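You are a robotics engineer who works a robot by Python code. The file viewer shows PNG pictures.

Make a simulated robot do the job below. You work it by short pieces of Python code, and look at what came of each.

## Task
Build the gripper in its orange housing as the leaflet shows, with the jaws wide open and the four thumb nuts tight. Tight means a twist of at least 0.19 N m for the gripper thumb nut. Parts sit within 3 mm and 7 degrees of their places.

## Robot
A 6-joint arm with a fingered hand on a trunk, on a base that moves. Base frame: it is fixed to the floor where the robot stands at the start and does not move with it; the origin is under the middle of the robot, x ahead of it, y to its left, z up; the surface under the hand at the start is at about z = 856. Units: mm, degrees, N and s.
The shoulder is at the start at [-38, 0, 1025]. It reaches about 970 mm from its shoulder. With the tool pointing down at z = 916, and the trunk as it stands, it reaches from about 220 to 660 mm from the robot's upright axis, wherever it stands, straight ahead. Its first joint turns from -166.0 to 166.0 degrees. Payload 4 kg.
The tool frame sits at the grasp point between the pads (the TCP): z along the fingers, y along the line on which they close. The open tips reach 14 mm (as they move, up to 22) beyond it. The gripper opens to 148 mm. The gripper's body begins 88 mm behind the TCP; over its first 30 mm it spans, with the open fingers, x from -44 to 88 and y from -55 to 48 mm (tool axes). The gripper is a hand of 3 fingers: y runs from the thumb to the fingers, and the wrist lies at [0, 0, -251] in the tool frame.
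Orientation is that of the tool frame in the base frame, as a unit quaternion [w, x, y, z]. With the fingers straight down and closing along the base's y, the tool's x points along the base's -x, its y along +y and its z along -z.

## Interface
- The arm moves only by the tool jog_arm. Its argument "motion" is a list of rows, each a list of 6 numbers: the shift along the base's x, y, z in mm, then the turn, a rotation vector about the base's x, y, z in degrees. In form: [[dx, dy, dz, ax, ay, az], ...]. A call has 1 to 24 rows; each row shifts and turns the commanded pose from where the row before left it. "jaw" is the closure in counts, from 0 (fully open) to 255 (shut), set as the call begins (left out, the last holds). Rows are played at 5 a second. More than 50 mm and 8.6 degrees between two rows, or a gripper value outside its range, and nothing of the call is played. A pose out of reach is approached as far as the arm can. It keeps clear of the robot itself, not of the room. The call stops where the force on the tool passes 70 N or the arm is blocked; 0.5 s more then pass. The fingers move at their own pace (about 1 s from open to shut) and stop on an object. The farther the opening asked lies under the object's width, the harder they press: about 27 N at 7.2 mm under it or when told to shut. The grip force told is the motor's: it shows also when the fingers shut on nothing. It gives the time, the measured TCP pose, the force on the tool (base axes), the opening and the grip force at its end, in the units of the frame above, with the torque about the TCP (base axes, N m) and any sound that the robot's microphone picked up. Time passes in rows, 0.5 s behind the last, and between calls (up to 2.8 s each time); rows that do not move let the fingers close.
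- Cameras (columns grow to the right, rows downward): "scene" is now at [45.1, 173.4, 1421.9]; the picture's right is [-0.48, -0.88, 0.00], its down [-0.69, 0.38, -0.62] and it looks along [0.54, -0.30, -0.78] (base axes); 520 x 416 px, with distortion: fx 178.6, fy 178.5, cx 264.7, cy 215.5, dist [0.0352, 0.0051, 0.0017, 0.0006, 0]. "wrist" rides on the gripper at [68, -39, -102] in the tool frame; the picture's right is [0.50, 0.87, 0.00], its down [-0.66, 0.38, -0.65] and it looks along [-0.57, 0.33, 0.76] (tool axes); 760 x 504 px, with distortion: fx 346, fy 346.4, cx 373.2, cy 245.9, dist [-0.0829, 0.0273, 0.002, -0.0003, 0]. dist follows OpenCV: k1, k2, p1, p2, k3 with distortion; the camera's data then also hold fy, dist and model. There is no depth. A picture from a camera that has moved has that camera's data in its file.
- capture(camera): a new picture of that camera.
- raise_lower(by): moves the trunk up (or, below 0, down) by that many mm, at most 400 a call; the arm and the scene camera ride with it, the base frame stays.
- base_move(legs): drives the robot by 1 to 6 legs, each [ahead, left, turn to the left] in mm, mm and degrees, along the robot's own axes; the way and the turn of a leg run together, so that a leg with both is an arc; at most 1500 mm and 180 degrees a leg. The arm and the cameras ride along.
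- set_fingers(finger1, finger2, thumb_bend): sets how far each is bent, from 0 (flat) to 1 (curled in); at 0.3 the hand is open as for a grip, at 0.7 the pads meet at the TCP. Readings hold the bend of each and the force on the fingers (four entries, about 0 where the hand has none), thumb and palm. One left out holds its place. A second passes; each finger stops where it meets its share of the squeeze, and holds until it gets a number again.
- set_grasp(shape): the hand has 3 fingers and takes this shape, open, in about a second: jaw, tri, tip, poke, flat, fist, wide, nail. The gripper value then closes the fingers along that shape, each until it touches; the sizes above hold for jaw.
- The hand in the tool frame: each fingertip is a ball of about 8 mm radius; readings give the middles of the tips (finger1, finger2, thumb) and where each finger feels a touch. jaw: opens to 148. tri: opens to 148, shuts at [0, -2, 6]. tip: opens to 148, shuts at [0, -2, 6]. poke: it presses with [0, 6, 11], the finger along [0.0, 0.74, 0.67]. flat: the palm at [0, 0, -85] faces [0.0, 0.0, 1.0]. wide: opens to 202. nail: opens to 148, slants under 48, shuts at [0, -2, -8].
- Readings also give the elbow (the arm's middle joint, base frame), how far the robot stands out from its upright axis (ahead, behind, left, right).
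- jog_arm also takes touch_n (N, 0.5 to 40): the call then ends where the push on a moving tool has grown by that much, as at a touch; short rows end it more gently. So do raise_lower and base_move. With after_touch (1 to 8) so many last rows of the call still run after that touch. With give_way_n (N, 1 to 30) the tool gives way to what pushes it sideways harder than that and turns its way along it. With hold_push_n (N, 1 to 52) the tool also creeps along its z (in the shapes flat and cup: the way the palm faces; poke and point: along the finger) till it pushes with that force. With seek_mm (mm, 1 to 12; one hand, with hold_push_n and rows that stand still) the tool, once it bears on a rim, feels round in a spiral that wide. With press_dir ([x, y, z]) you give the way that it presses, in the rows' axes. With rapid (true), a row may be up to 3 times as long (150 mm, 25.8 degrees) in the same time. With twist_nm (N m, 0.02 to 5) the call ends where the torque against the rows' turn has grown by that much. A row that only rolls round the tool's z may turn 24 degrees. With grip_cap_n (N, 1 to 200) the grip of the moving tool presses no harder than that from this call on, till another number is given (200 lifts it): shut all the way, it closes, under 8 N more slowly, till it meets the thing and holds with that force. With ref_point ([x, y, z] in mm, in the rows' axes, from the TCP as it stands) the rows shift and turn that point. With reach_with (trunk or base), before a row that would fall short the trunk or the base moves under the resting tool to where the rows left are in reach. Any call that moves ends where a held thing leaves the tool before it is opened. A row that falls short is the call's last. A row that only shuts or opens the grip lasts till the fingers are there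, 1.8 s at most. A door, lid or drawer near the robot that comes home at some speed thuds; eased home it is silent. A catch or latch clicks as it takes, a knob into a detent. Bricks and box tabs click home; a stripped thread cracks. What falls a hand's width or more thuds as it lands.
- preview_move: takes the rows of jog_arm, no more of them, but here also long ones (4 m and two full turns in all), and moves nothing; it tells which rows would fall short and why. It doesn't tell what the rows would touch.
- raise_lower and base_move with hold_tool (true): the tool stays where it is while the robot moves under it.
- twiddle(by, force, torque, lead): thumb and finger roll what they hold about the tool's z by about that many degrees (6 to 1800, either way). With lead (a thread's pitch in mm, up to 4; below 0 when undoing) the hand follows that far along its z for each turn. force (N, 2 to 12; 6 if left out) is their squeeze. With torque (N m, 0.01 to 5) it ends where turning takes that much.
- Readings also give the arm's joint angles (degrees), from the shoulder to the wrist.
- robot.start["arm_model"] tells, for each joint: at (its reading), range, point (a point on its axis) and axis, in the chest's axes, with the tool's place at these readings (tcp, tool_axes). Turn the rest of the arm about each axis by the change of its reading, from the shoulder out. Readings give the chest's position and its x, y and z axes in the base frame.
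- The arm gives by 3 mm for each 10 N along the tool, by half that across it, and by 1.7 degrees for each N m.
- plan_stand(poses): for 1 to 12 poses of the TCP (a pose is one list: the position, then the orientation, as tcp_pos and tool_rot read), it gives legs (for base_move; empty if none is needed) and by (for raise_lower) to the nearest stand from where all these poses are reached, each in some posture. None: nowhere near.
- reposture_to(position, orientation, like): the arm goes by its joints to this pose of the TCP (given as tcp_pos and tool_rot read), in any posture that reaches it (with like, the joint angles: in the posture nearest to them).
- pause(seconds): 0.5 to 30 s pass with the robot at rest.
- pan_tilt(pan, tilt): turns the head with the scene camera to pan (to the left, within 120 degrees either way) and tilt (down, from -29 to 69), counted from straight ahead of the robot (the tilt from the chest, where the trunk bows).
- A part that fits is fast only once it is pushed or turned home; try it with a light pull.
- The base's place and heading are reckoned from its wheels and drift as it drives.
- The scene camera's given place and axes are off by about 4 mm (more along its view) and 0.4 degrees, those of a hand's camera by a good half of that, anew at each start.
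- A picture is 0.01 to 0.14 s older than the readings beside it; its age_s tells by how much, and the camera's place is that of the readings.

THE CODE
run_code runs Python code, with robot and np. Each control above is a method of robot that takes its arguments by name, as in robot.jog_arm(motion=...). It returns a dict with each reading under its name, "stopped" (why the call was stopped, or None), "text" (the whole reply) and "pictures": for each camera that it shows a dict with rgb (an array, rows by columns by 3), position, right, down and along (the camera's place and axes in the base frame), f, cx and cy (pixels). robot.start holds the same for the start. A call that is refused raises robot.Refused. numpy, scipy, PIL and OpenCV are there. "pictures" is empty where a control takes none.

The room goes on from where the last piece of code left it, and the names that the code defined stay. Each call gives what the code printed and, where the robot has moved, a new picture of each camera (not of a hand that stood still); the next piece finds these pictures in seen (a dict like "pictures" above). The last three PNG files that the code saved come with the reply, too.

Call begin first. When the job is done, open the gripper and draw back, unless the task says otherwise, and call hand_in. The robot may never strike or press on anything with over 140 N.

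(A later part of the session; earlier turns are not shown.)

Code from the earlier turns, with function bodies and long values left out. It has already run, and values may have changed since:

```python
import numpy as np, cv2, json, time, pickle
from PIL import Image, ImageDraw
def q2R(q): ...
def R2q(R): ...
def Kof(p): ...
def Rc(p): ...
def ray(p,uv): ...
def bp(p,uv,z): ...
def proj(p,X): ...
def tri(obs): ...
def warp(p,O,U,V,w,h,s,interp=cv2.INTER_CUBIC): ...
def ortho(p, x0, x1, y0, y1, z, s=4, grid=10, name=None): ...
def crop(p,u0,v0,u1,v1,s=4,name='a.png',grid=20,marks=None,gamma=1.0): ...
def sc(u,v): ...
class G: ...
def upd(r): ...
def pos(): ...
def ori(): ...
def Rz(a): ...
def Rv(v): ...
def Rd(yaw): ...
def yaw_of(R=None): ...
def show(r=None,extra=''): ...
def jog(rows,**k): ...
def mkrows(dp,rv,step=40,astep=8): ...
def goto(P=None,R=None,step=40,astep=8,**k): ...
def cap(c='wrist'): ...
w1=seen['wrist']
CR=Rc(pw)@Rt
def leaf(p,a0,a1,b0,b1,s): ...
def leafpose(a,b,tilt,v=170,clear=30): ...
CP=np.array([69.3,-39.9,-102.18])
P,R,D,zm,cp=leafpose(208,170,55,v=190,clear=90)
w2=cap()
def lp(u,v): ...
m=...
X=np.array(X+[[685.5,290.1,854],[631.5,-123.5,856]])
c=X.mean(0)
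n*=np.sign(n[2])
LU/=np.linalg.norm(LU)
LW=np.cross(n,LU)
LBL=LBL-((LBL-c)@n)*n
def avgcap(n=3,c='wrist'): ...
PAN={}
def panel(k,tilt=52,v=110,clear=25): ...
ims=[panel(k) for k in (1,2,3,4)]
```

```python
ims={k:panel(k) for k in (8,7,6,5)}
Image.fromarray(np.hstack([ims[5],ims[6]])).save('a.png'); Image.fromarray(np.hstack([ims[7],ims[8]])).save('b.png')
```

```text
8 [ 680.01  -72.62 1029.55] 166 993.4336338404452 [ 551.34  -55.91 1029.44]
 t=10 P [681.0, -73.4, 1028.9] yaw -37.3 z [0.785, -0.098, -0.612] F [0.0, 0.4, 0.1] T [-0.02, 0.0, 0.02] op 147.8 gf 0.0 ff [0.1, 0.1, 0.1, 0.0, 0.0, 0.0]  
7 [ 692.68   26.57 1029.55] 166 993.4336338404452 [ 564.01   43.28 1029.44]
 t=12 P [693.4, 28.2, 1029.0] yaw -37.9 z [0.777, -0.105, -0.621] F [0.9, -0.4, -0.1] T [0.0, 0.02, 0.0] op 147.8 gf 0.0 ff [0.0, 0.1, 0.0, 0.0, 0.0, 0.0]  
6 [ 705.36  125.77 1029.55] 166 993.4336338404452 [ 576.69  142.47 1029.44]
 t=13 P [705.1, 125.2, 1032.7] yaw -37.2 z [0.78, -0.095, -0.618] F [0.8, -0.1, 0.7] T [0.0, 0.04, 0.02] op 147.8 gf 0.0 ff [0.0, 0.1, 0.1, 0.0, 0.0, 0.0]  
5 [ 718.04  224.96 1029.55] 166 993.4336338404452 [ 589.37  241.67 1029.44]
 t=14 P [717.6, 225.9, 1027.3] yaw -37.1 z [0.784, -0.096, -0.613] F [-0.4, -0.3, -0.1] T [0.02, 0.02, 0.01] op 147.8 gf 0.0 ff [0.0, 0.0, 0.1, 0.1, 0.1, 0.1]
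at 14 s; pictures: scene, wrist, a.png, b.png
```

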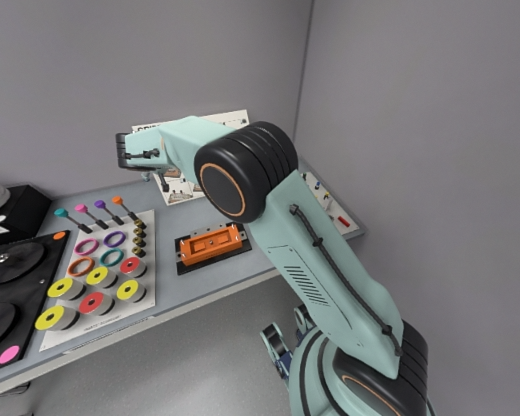

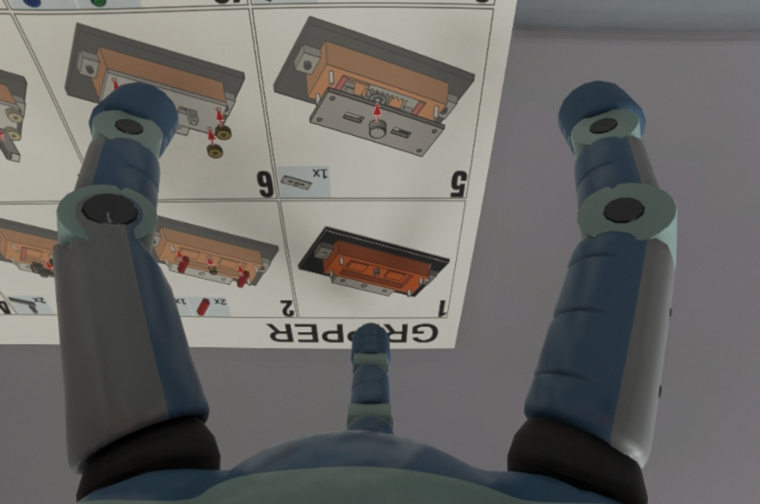

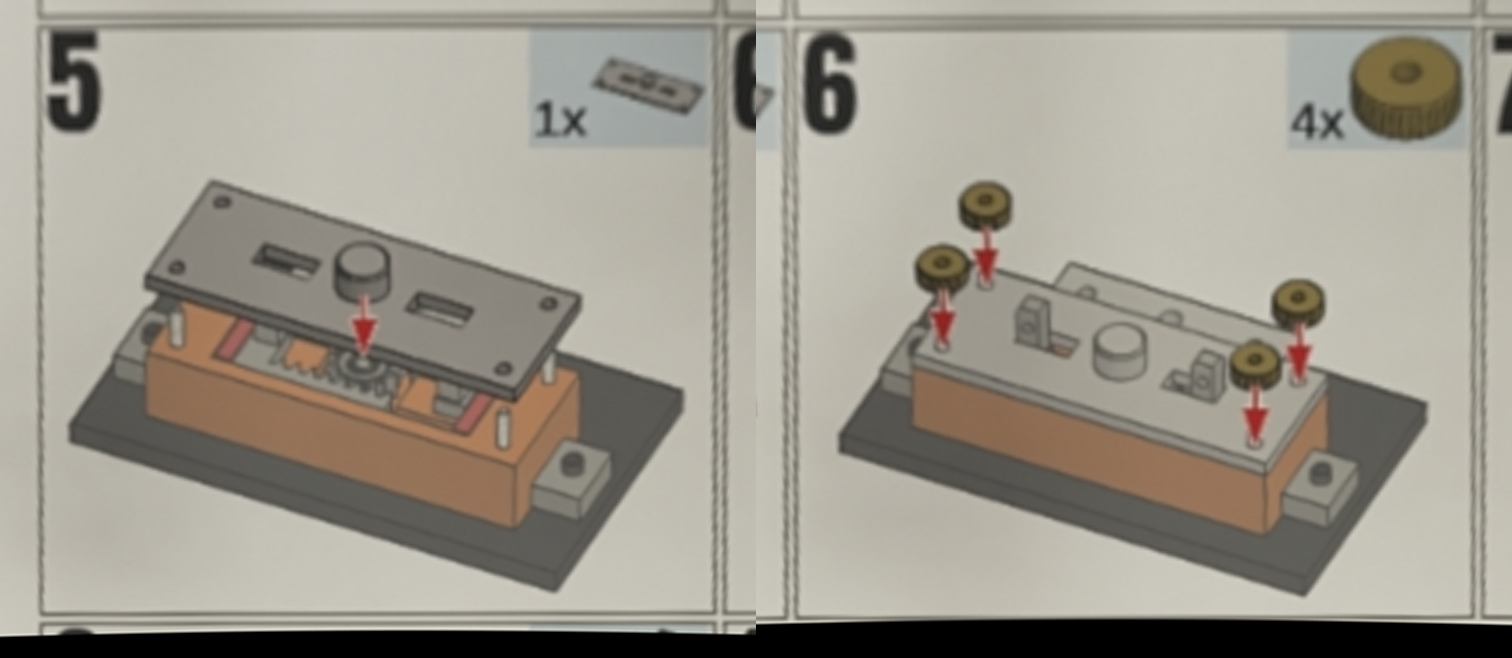

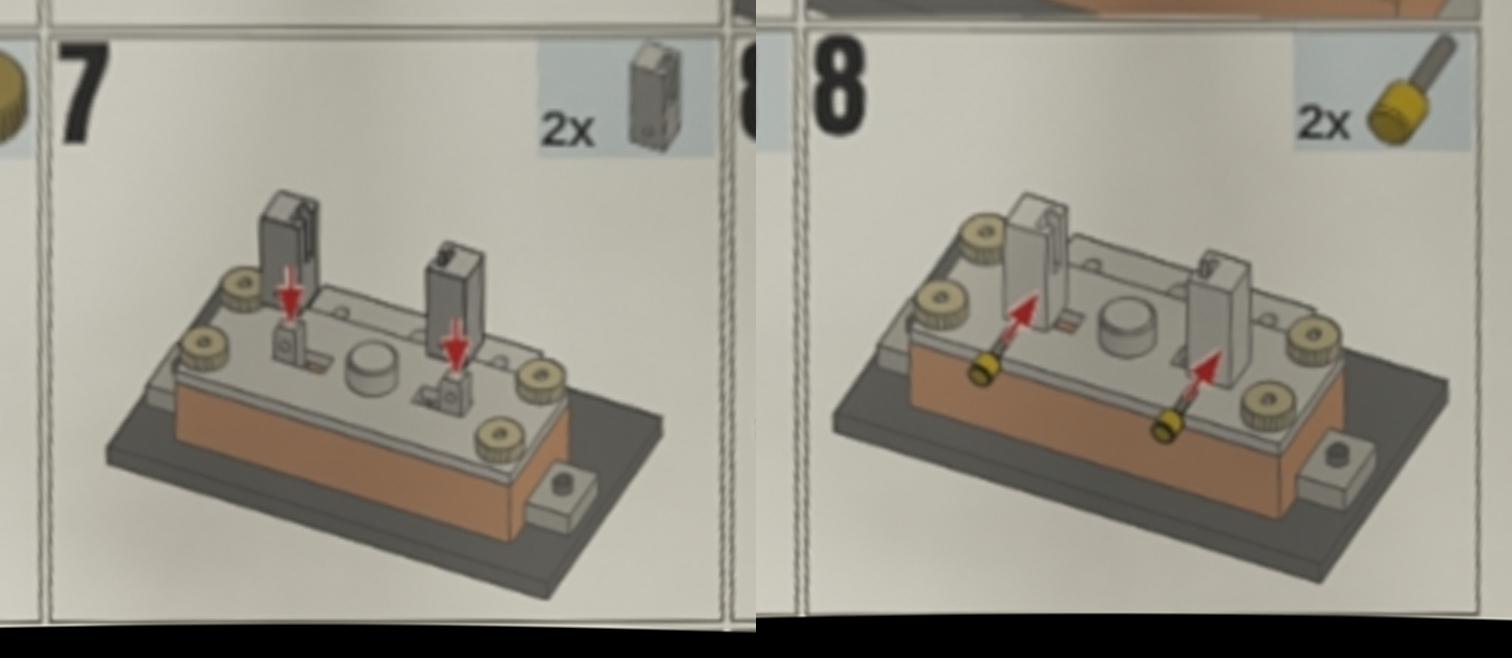

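```python
ims={k:panel(k,tilt=42,v=100) for k in (9,10,11,12)}
Image.fromarray(np.hstack([ims[9],ims[10]])).save('a.png'); Image.fromarray(np.hstack([ims[11],ims[12]])).save('b.png')
pickle.dump(PAN,open('pan.pkl','wb'))
```

```text
9 [669.12 231.24 973.07] 186 941.0813208743241 [542.38 247.69 995.5 ]
 t=15 P [668.0, 229.3, 971.0] yaw -37.6 z [0.664, -0.088, -0.743] F [-0.1, -0.5, -0.2] T [0.04, 0.01, -0.02] op 147.8 gf 0.0 ff [0.1, 0.0, 0.1, 0.1, 0.0, 0.1]  
10 [656.44 132.04 973.07] 186 941.0813208743241 [529.7 148.5 995.5]
 t=16 P [656.7, 132.5, 973.7] yaw -37.4 z [0.665, -0.085, -0.742] F [-0.2, 0.1, 0.8] T [-0.02, -0.01, 0.01] op 147.8 gf 0.1 ff [0.0, 0.0, 0.0, 0.0, 0.0, 0.1]  
11 [643.76  32.85 973.07] 186 941.0813208743241 [517.03  49.31 995.5 ]
 t=17 P [643.5, 30.2, 974.1] yaw -37.4 z [0.664, -0.087, -0.742] F [-0.9, -0.7, 1.4] T [0.0, 0.0, -0.03] op 147.8 gf 0.2 ff [0.0, 0.0, 0.1, 0.0, 0.1, 0.0]  
12 [631.08 -66.34 973.07] 186 941.0813208743241 [504.35 -49.89 995.5 ]
 t=19 P [630.6, -65.3, 973.6] yaw -37.6 z [0.663, -0.09, -0.743] F [-0.5, -0.5, 0.0] T [0.04, 0.0, 0.01] op 147.8 gf 0.1 ff [0.0, 0.1, 0.0, 0.0, 0.0, 0.0]
at 19 s; pictures: scene, wrist, a.png, b.png
```

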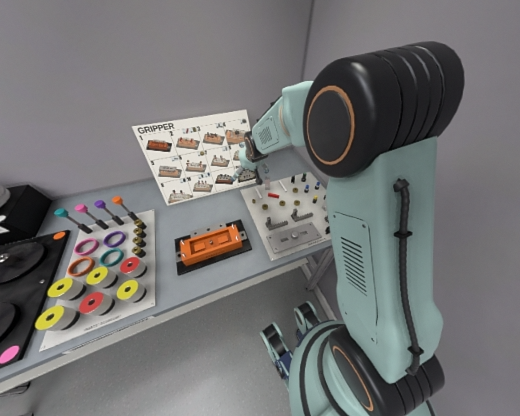

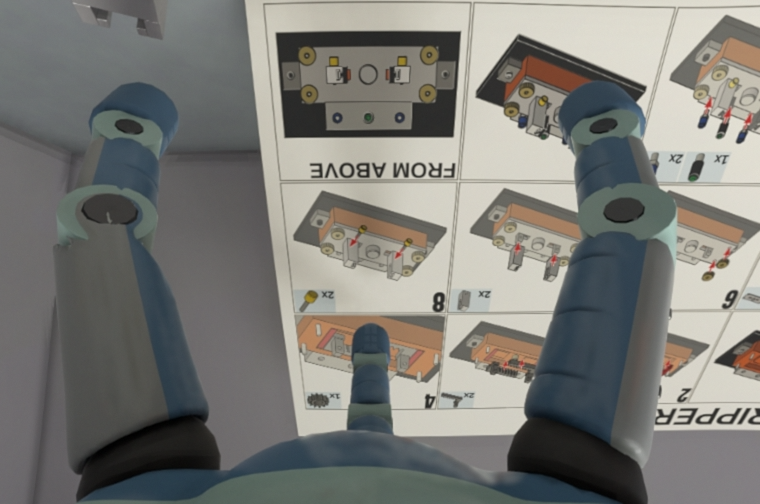

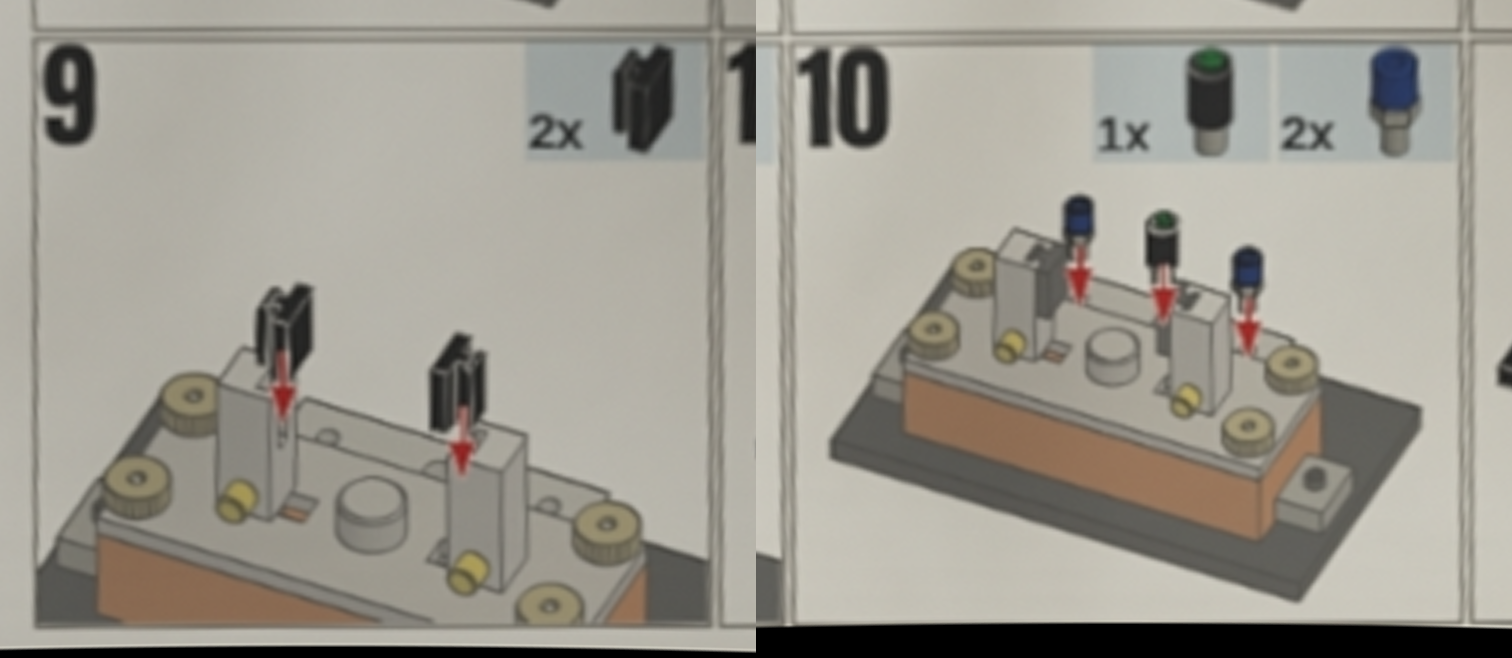

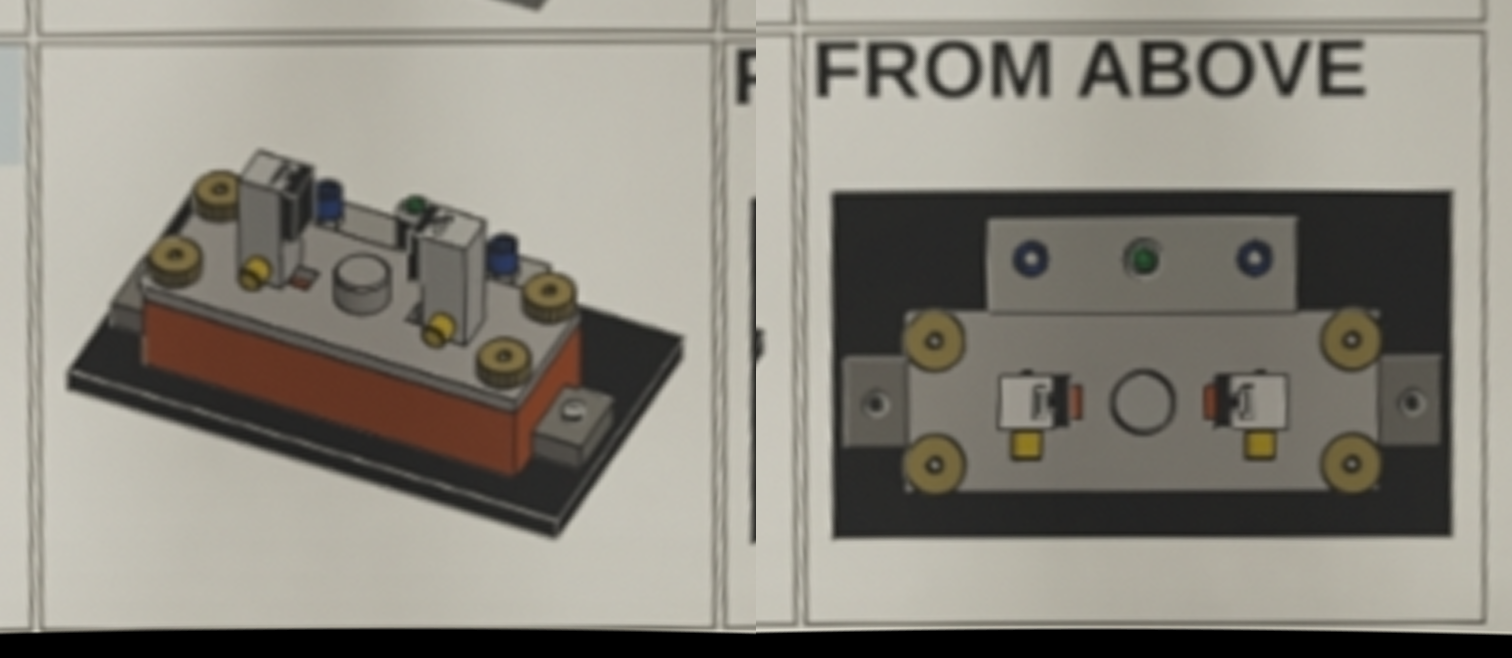

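```python
def viewpose(C,D,yaw=-37.4,tilt=0,v=170,u=373):
    # tilt>0: fingers swing toward where the camera looks
    ax=Rz(yaw+30)@np.array([0,-1.,0])
    R=Rv(ax*tilt)@Rd(yaw)
    d=R@(CR.T@np.array([(u-373)/346,(v-246)/346,1])); d/=np.linalg.norm(d)
    P=np.array(C,float)-d*D-R@CP
    return P,R
def view(C,D,yaw=-37.4,tilt=0,v=170,u=373,n=3,zmin=925):
    P,R=viewpose(C,D,yaw,tilt,v,u)
    zm=(P+TIPS@R.T)[:,2].min()-8
    assert zm>zmin,zm
    r=goto(P,R); show(extra='tipz %.0f'%zm)
    return avgcap(n)
goto([560,-66,1040],Rd(-37.4))
V={}
V['s1']=view([520,-170,850],300,tilt=-20)
ortho(V['s1'],380,660,-380,20,848,3.5,20,'a.png')
```

```text
tipz 982 t=21 P [517.6, -170.2, 1024.8] yaw -37.3 z [-0.337, 0.043, -0.941] F [-0.4, 0.7, 0.8] T [0.0, -0.04, 0.0] op 147.8 gf 0.1 ff [0.1, 0.0, 0.1, 0.0, 0.1, 0.0]
at 21 s; pictures: scene, wrist, a.png
```

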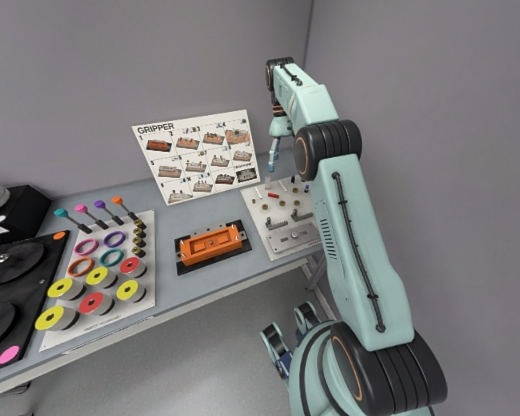

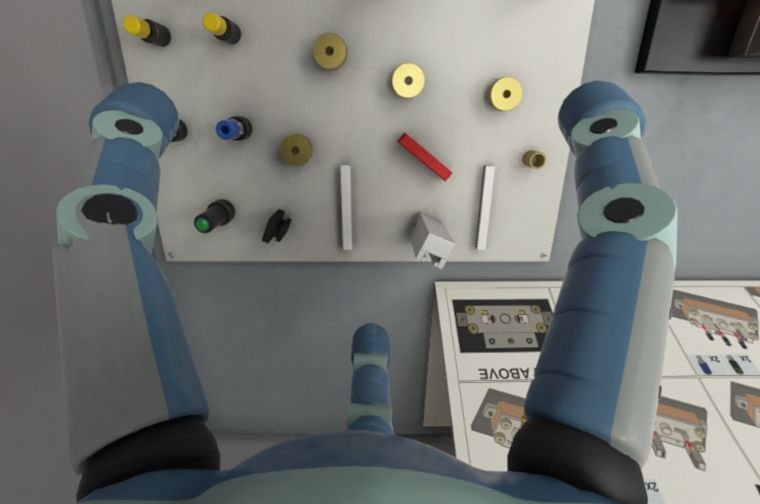

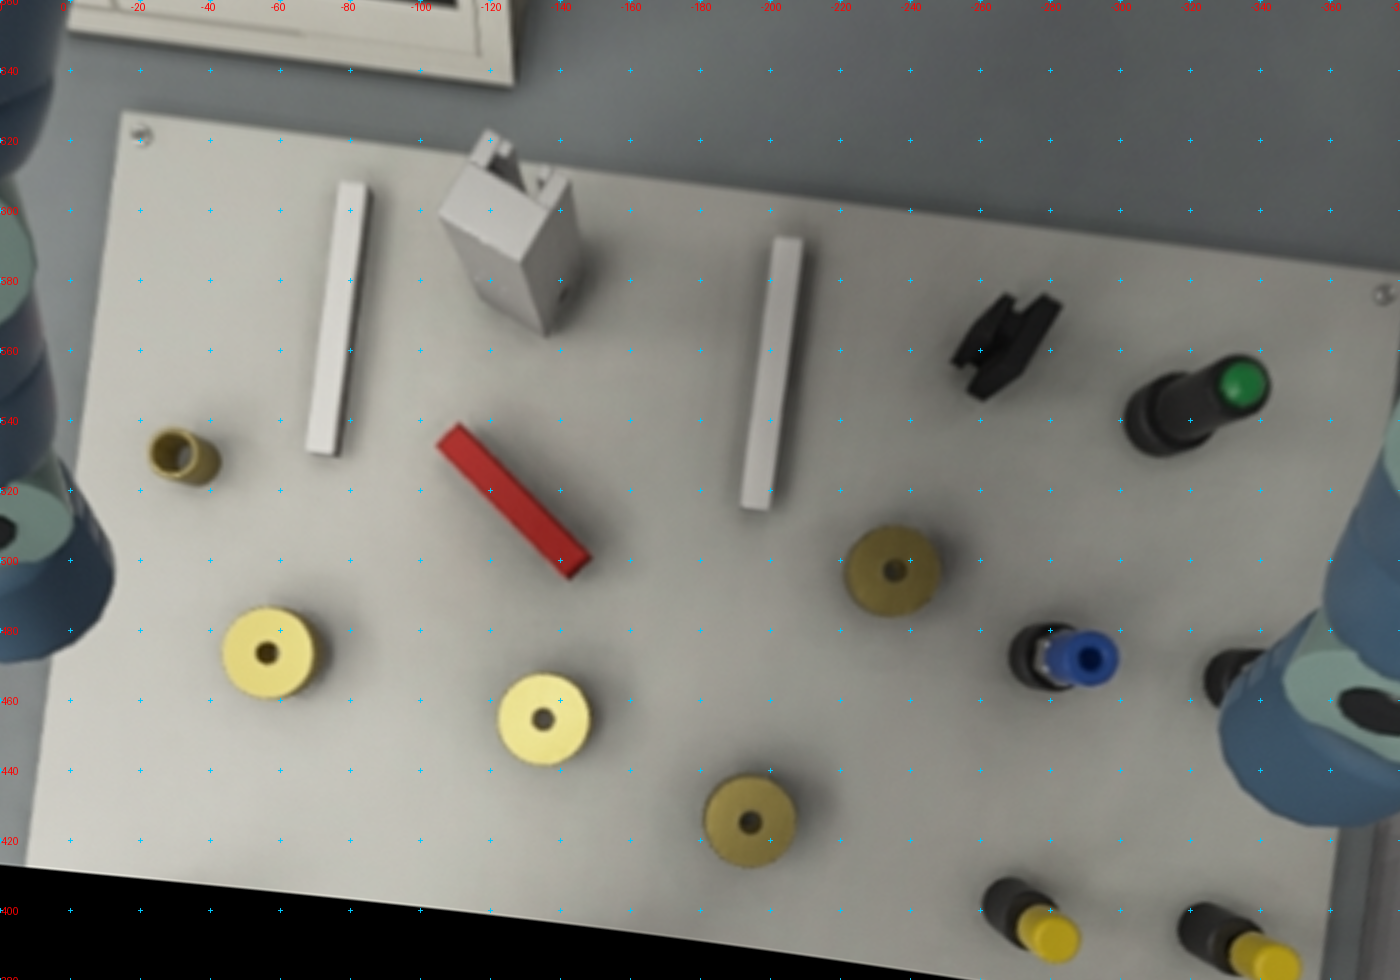

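```python
V['s2']=view([400,-190,850],320,tilt=-20,v=190)
V['s3']=view([330,-170,850],300,tilt=-25,v=190)
ortho(V['s2'],200,480,-380,40,848,3.5,20,'a.png')
ortho(V['s3'],200,480,-380,40,848,3.5,20,'b.png')
V['h1']=view([410,185,880],240,tilt=-25,v=190)
ortho(V['h1'],310,520,40,330,885,5,20,'c.png')
```

```text
tipz 998 t=23 P [375.0, -185.0, 1038.3] yaw -37.2 z [-0.338, 0.039, -0.94] F [-0.1, -0.4, 0.5] T [0.01, -0.04, 0.01] op 147.8 gf 0.0 ff [0.0, 0.1, 0.1, 0.1, 0.0, 0.0]  
tipz 974 t=24 P [325.2, -171.2, 1021.7] yaw -37.5 z [-0.419, 0.056, -0.906] F [0.4, 0.7, 0.6] T [0.01, -0.01, -0.01] op 147.8 gf 0.1 ff [0.0, 0.1, 0.0, 0.1, 0.0, 0.1]  
tipz 944 t=26 P [411.6, 185.3, 991.5] yaw -37.5 z [-0.425, 0.054, -0.904] F [0.1, -0.2, -0.4] T [-0.03, -0.03, -0.01] op 147.8 gf 0.2 ff [0.1, 0.1, 0.0, 0.1, 0.0, 0.0]
at 26 s; pictures: scene, wrist, a.png, b.png, c.png
```

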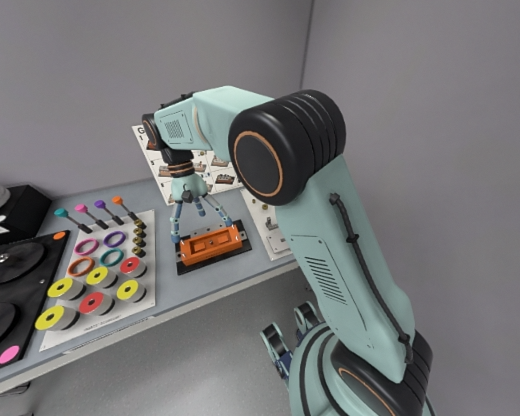

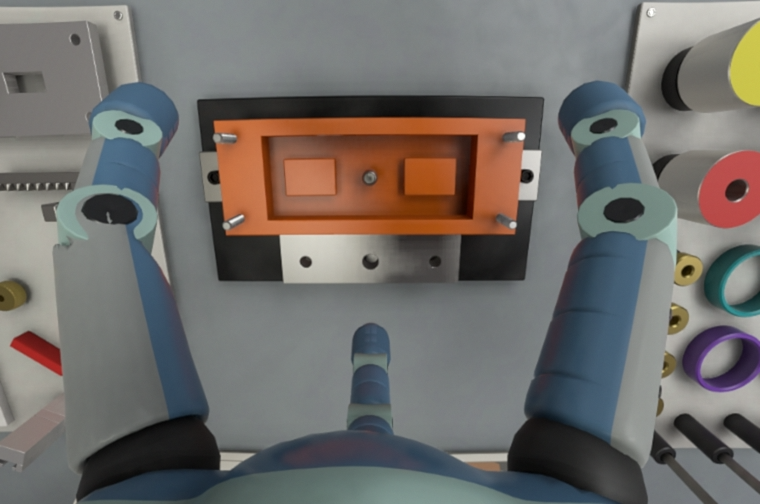

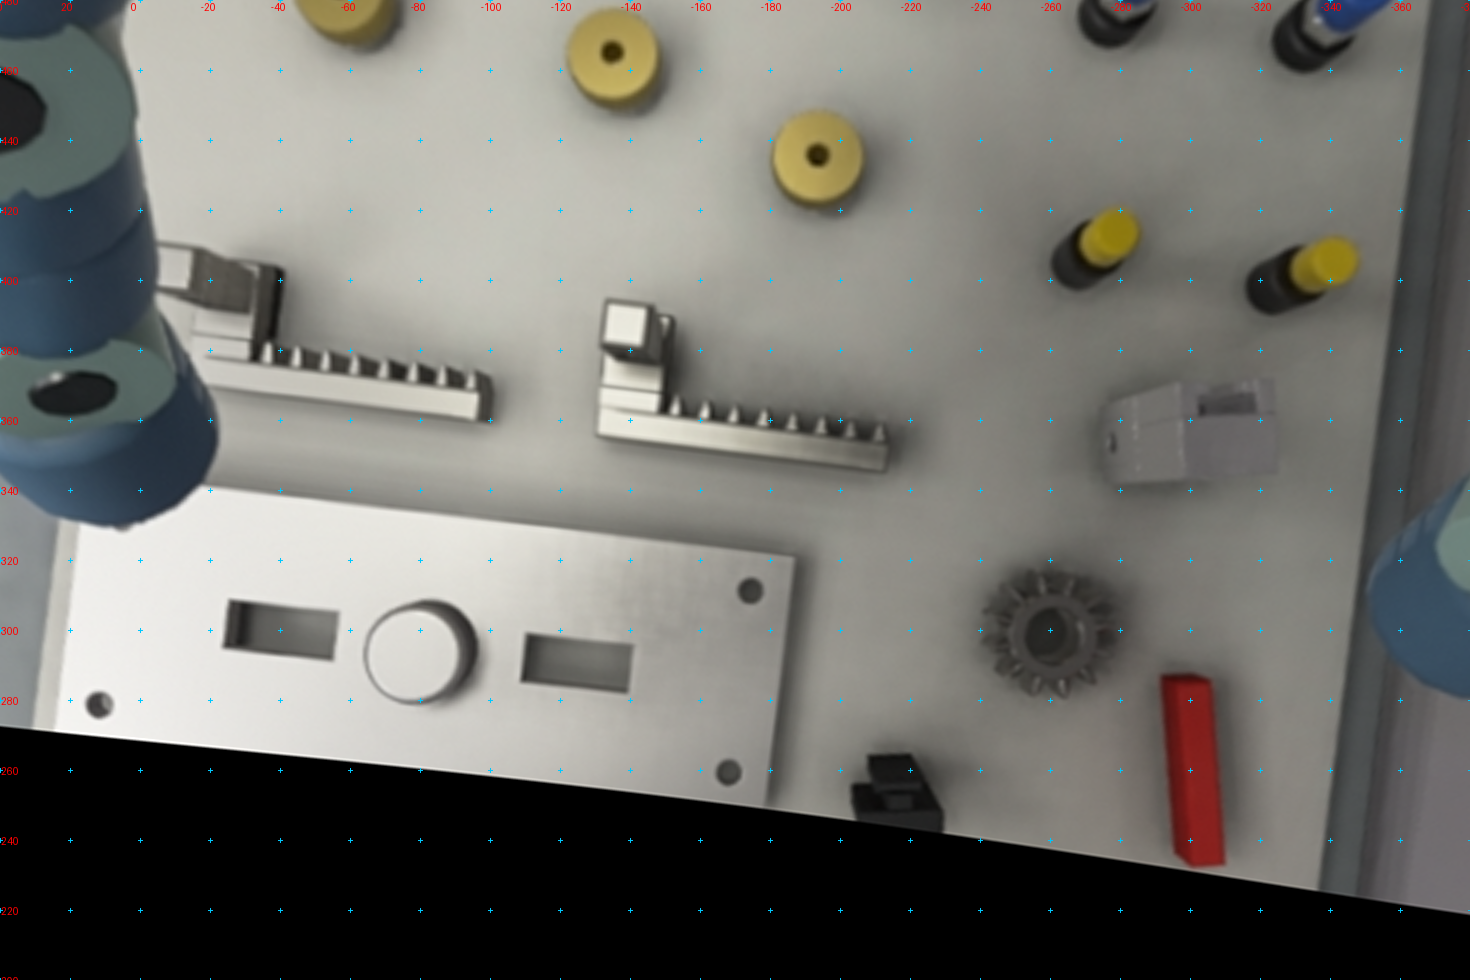

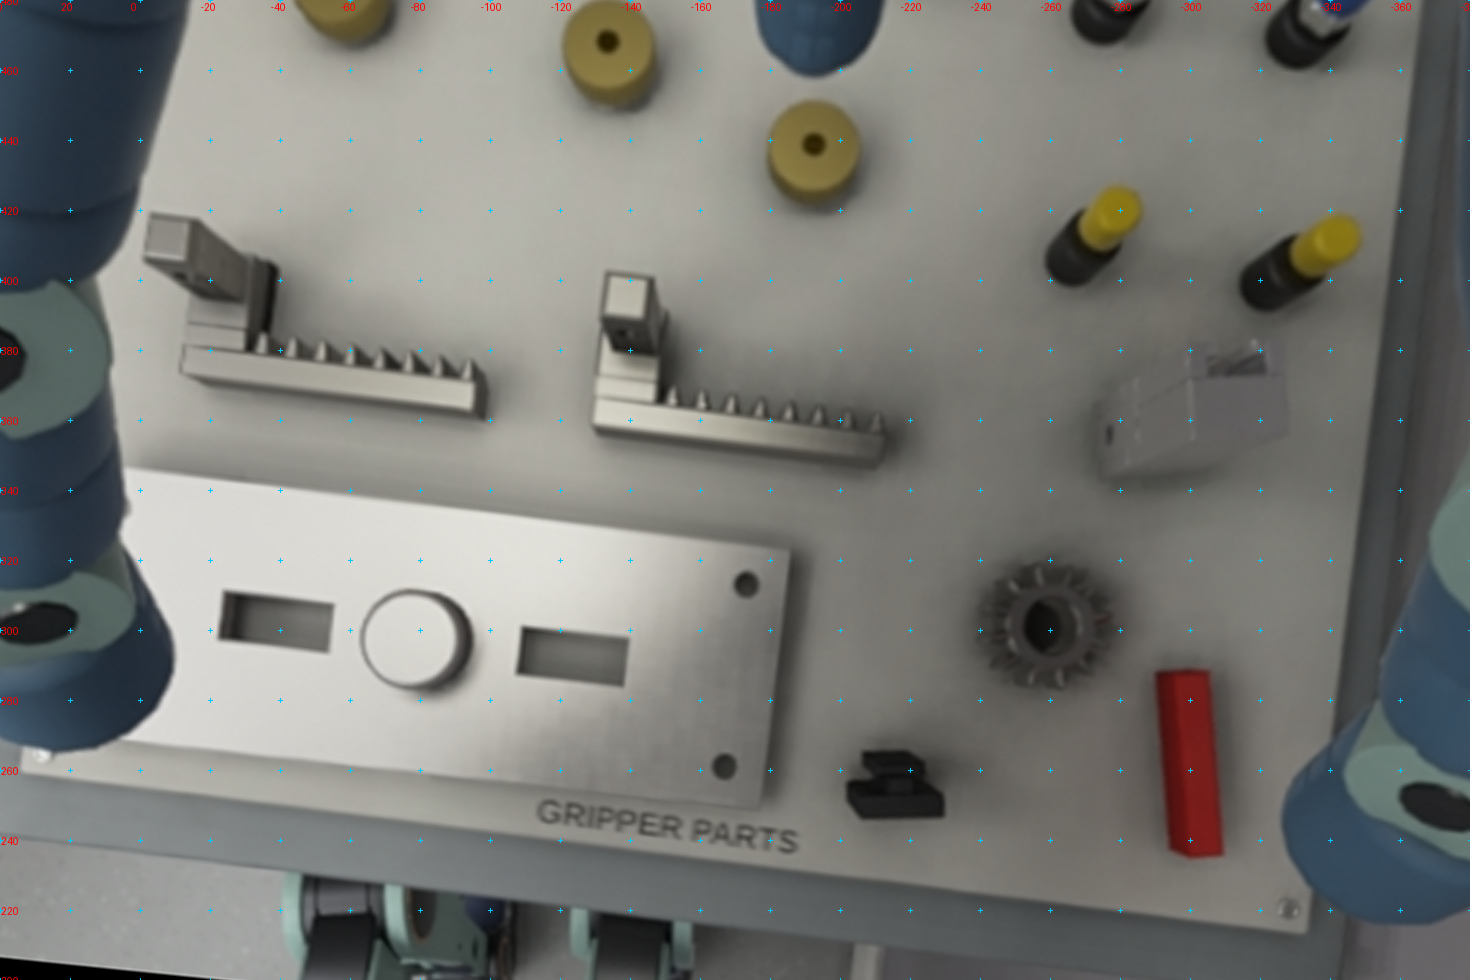

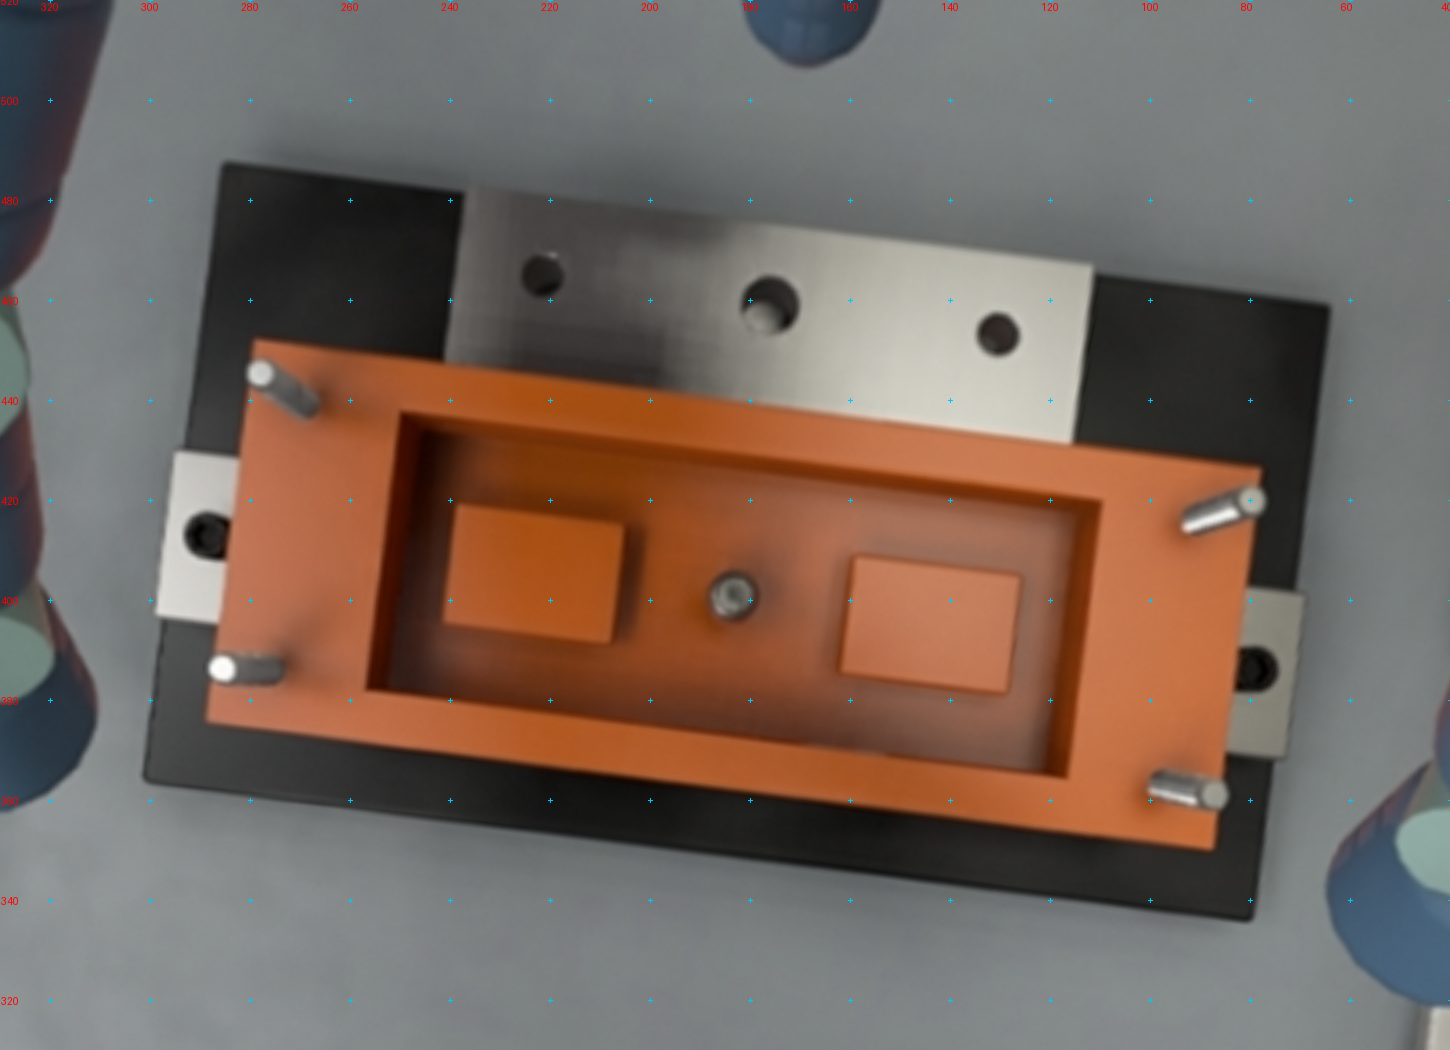

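```python
goto([400,185,1040],Rd(-37.4)); show()
FT={}
ims=[]
for shp in ['jaw','tri','tip','nail']:
    r=upd(robot.set_grasp(shape=shp)); print(shp,r['opening'],r['fingertips'],r['bend'])
    for j in [128,170,200,220,240,255]:
        r=jog([[0]*6],jaw=j); print('  ',j,r['opening'],r['fingertips'],r['bend'],r['grip_force'])
        FT[shp,j]=(r['opening'],r['fingertips'],cap())
        if j==220: ims.append(FT[shp,j][2]['rgb'])
Image.fromarray(np.vstack([np.hstack(ims[:2]),np.hstack(ims[2:])])).save('a.png')
r=robot.capture(camera='wrist'); print(r['text']); print(r.keys())
```

```text
t=27 P [400.0, 184.9, 1040.2] yaw -37.4 z [0.004, 0.005, -1.0] F [-0.1, 0.3, 0.4] T [0.02, 0.04, 0.01] op 147.8 gf 0.0 ff [0.0, 0.1, 0.0, 0.0, 0.0, 0.0]  
jaw 147.8 [[70.4, 41.4, 6.1], [-71.2, 41.6, 6.1], [0.4, -80.8, 5.8]] [0.3, 0.3, 0.3]
   128 72.5 [[37.4, 22.1, 5.8], [-38.4, 21.9, 6.2], [0.5, -44.8, 6.1]] [0.51, 0.51, 0.5] 0.1
   170 48.9 [[28.5, 16.1, 5.8], [-27.1, 16.3, 6.1], [0.4, -32.0, 5.8]] [0.57, 0.57, 0.57] 0.1
   200 31.3 [[17.2, 9.6, 4.0], [-17.1, 9.8, 4.1], [0.0, -21.1, 5.1]] [0.65, 0.65, 0.62] 0.1
   220 18.6 [[13.8, 7.8, 4.6], [-12.0, 7.7, 5.0], [0.1, -17.8, 6.4]] [0.66, 0.66, 0.65] 0.1
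   240 9.1 [[5.8, 3.4, 2.8], [-7.1, 3.5, 2.6], [-0.3, -8.8, 4.4]] [0.71, 0.71, 0.68] 0.0
   255 0.0 [[5.1, 3.7, 6.1], [-6.0, 4.0, 6.7], [-0.1, -6.7, 5.8]] [0.71, 0.71, 0.7] 26.4
tri 136.4 [[64.4, 38.5, 8.2], [-65.1, 37.7, 7.8], [-0.2, -78.6, 7.5]] [0.33, 0.33, 0.33]
   128 73.2 [[38.0, 22.1, 5.6], [-37.8, 22.8, 5.7], [-0.2, -44.9, 6.0]] [0.51, 0.51, 0.5] 0.1
   170 48.9 [[28.0, 16.6, 6.1], [-28.0, 15.8, 5.5], [0.0, -32.7, 5.5]] [0.57, 0.57, 0.57] 0.1
   200 30.5 [[14.9, 9.0, 4.4], [-16.8, 9.6, 3.7], [-0.3, -18.9, 4.2]] [0.66, 0.65, 0.62] 0.0
   220 20.1 [[13.5, 7.9, 4.8], [-14.3, 7.7, 4.9], [0.1, -16.5, 5.6]] [0.66, 0.66, 0.65] 0.0
   240 8.2 [[10.8, 6.3, 6.0], [-10.2, 5.8, 6.5], [0.1, -11.4, 6.5]] [0.68, 0.68, 0.68] 0.1
   255 0.0 [[5.1, 2.9, 6.2], [-4.6, 2.4, 6.0], [-0.5, -5.3, 5.2]] [0.71, 0.71, 0.7] 26.9
tip 141.1 [[65.5, 38.9, 7.4], [-65.9, 37.7, 8.1], [-0.4, -75.8, 8.6]] [0.33, 0.33, 0.32]
   128 72.0 [[37.8, 21.6, 6.3], [-38.3, 21.9, 6.1], [-0.1, -44.4, 6.3]] [0.51, 0.51, 0.5] 0.0
   170 47.0 [[26.8, 14.3, 6.1], [-26.5, 14.9, 6.8], [-0.3, -32.2, 5.7]] [0.58, 0.58, 0.57] 0.1
   200 28.3 [[14.9, 9.1, 4.5], [-15.5, 8.6, 4.0], [-0.2, -19.8, 5.1]] [0.66, 0.66, 0.62] 0.0
   220 18.4 [[13.3, 7.0, 5.3], [-13.1, 8.5, 4.9], [0.1, -16.3, 5.9]] [0.66, 0.66, 0.65] 0.1
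   240 7.5 [[9.5, 5.3, 6.0], [-10.0, 4.2, 6.2], [-0.1, -11.9, 6.1]] [0.68, 0.68, 0.68] 0.1
   255 0.4 [[5.8, 2.8, 5.7], [-5.6, 2.3, 5.4], [0.1, -6.3, 4.9]] [0.71, 0.71, 0.7] 27.2
nail 136.9 [[65.7, 38.1, 8.0], [-65.1, 38.6, 7.6], [-0.3, -76.3, 7.2]] [0.33, 0.33, 0.33]
   128 71.0 [[33.0, 19.6, 5.0], [-34.0, 19.4, 5.6], [-0.1, -43.3, 5.7]] [0.53, 0.53, 0.51] 0.1
   170 48.1 [[26.7, 15.1, -8.0], [-27.8, 16.6, -6.7], [0.5, -32.3, -7.1]] [0.61, 0.61, 0.49] 0.0
   200 28.7 [[18.5, 10.1, -8.9], [-17.2, 9.9, -9.3], [0.1, -23.3, -9.0]] [0.69, 0.69, 0.55] 0.0
   220 18.7 [[11.9, 6.2, -10.2], [-12.2, 7.2, -10.1], [0.0, -17.1, -9.8]] [0.72, 0.73, 0.58] 0.1
   240 9.5 [[9.6, 5.7, -8.4], [-11.7, 6.3, -8.6], [-0.4, -13.0, -7.6]] [0.73, 0.73, 0.61] 0.0
   255 0.0 [[4.8, 4.8, -8.9], [-5.6, 3.1, -8.8], [-0.3, -5.8, -8.7]] [0.75, 0.75, 0.85] 27.1
taken
dict_keys(['stopped', 'text', 'taken', 'pictures'])
at 60 s; pictures: scene, wrist, a.png
```

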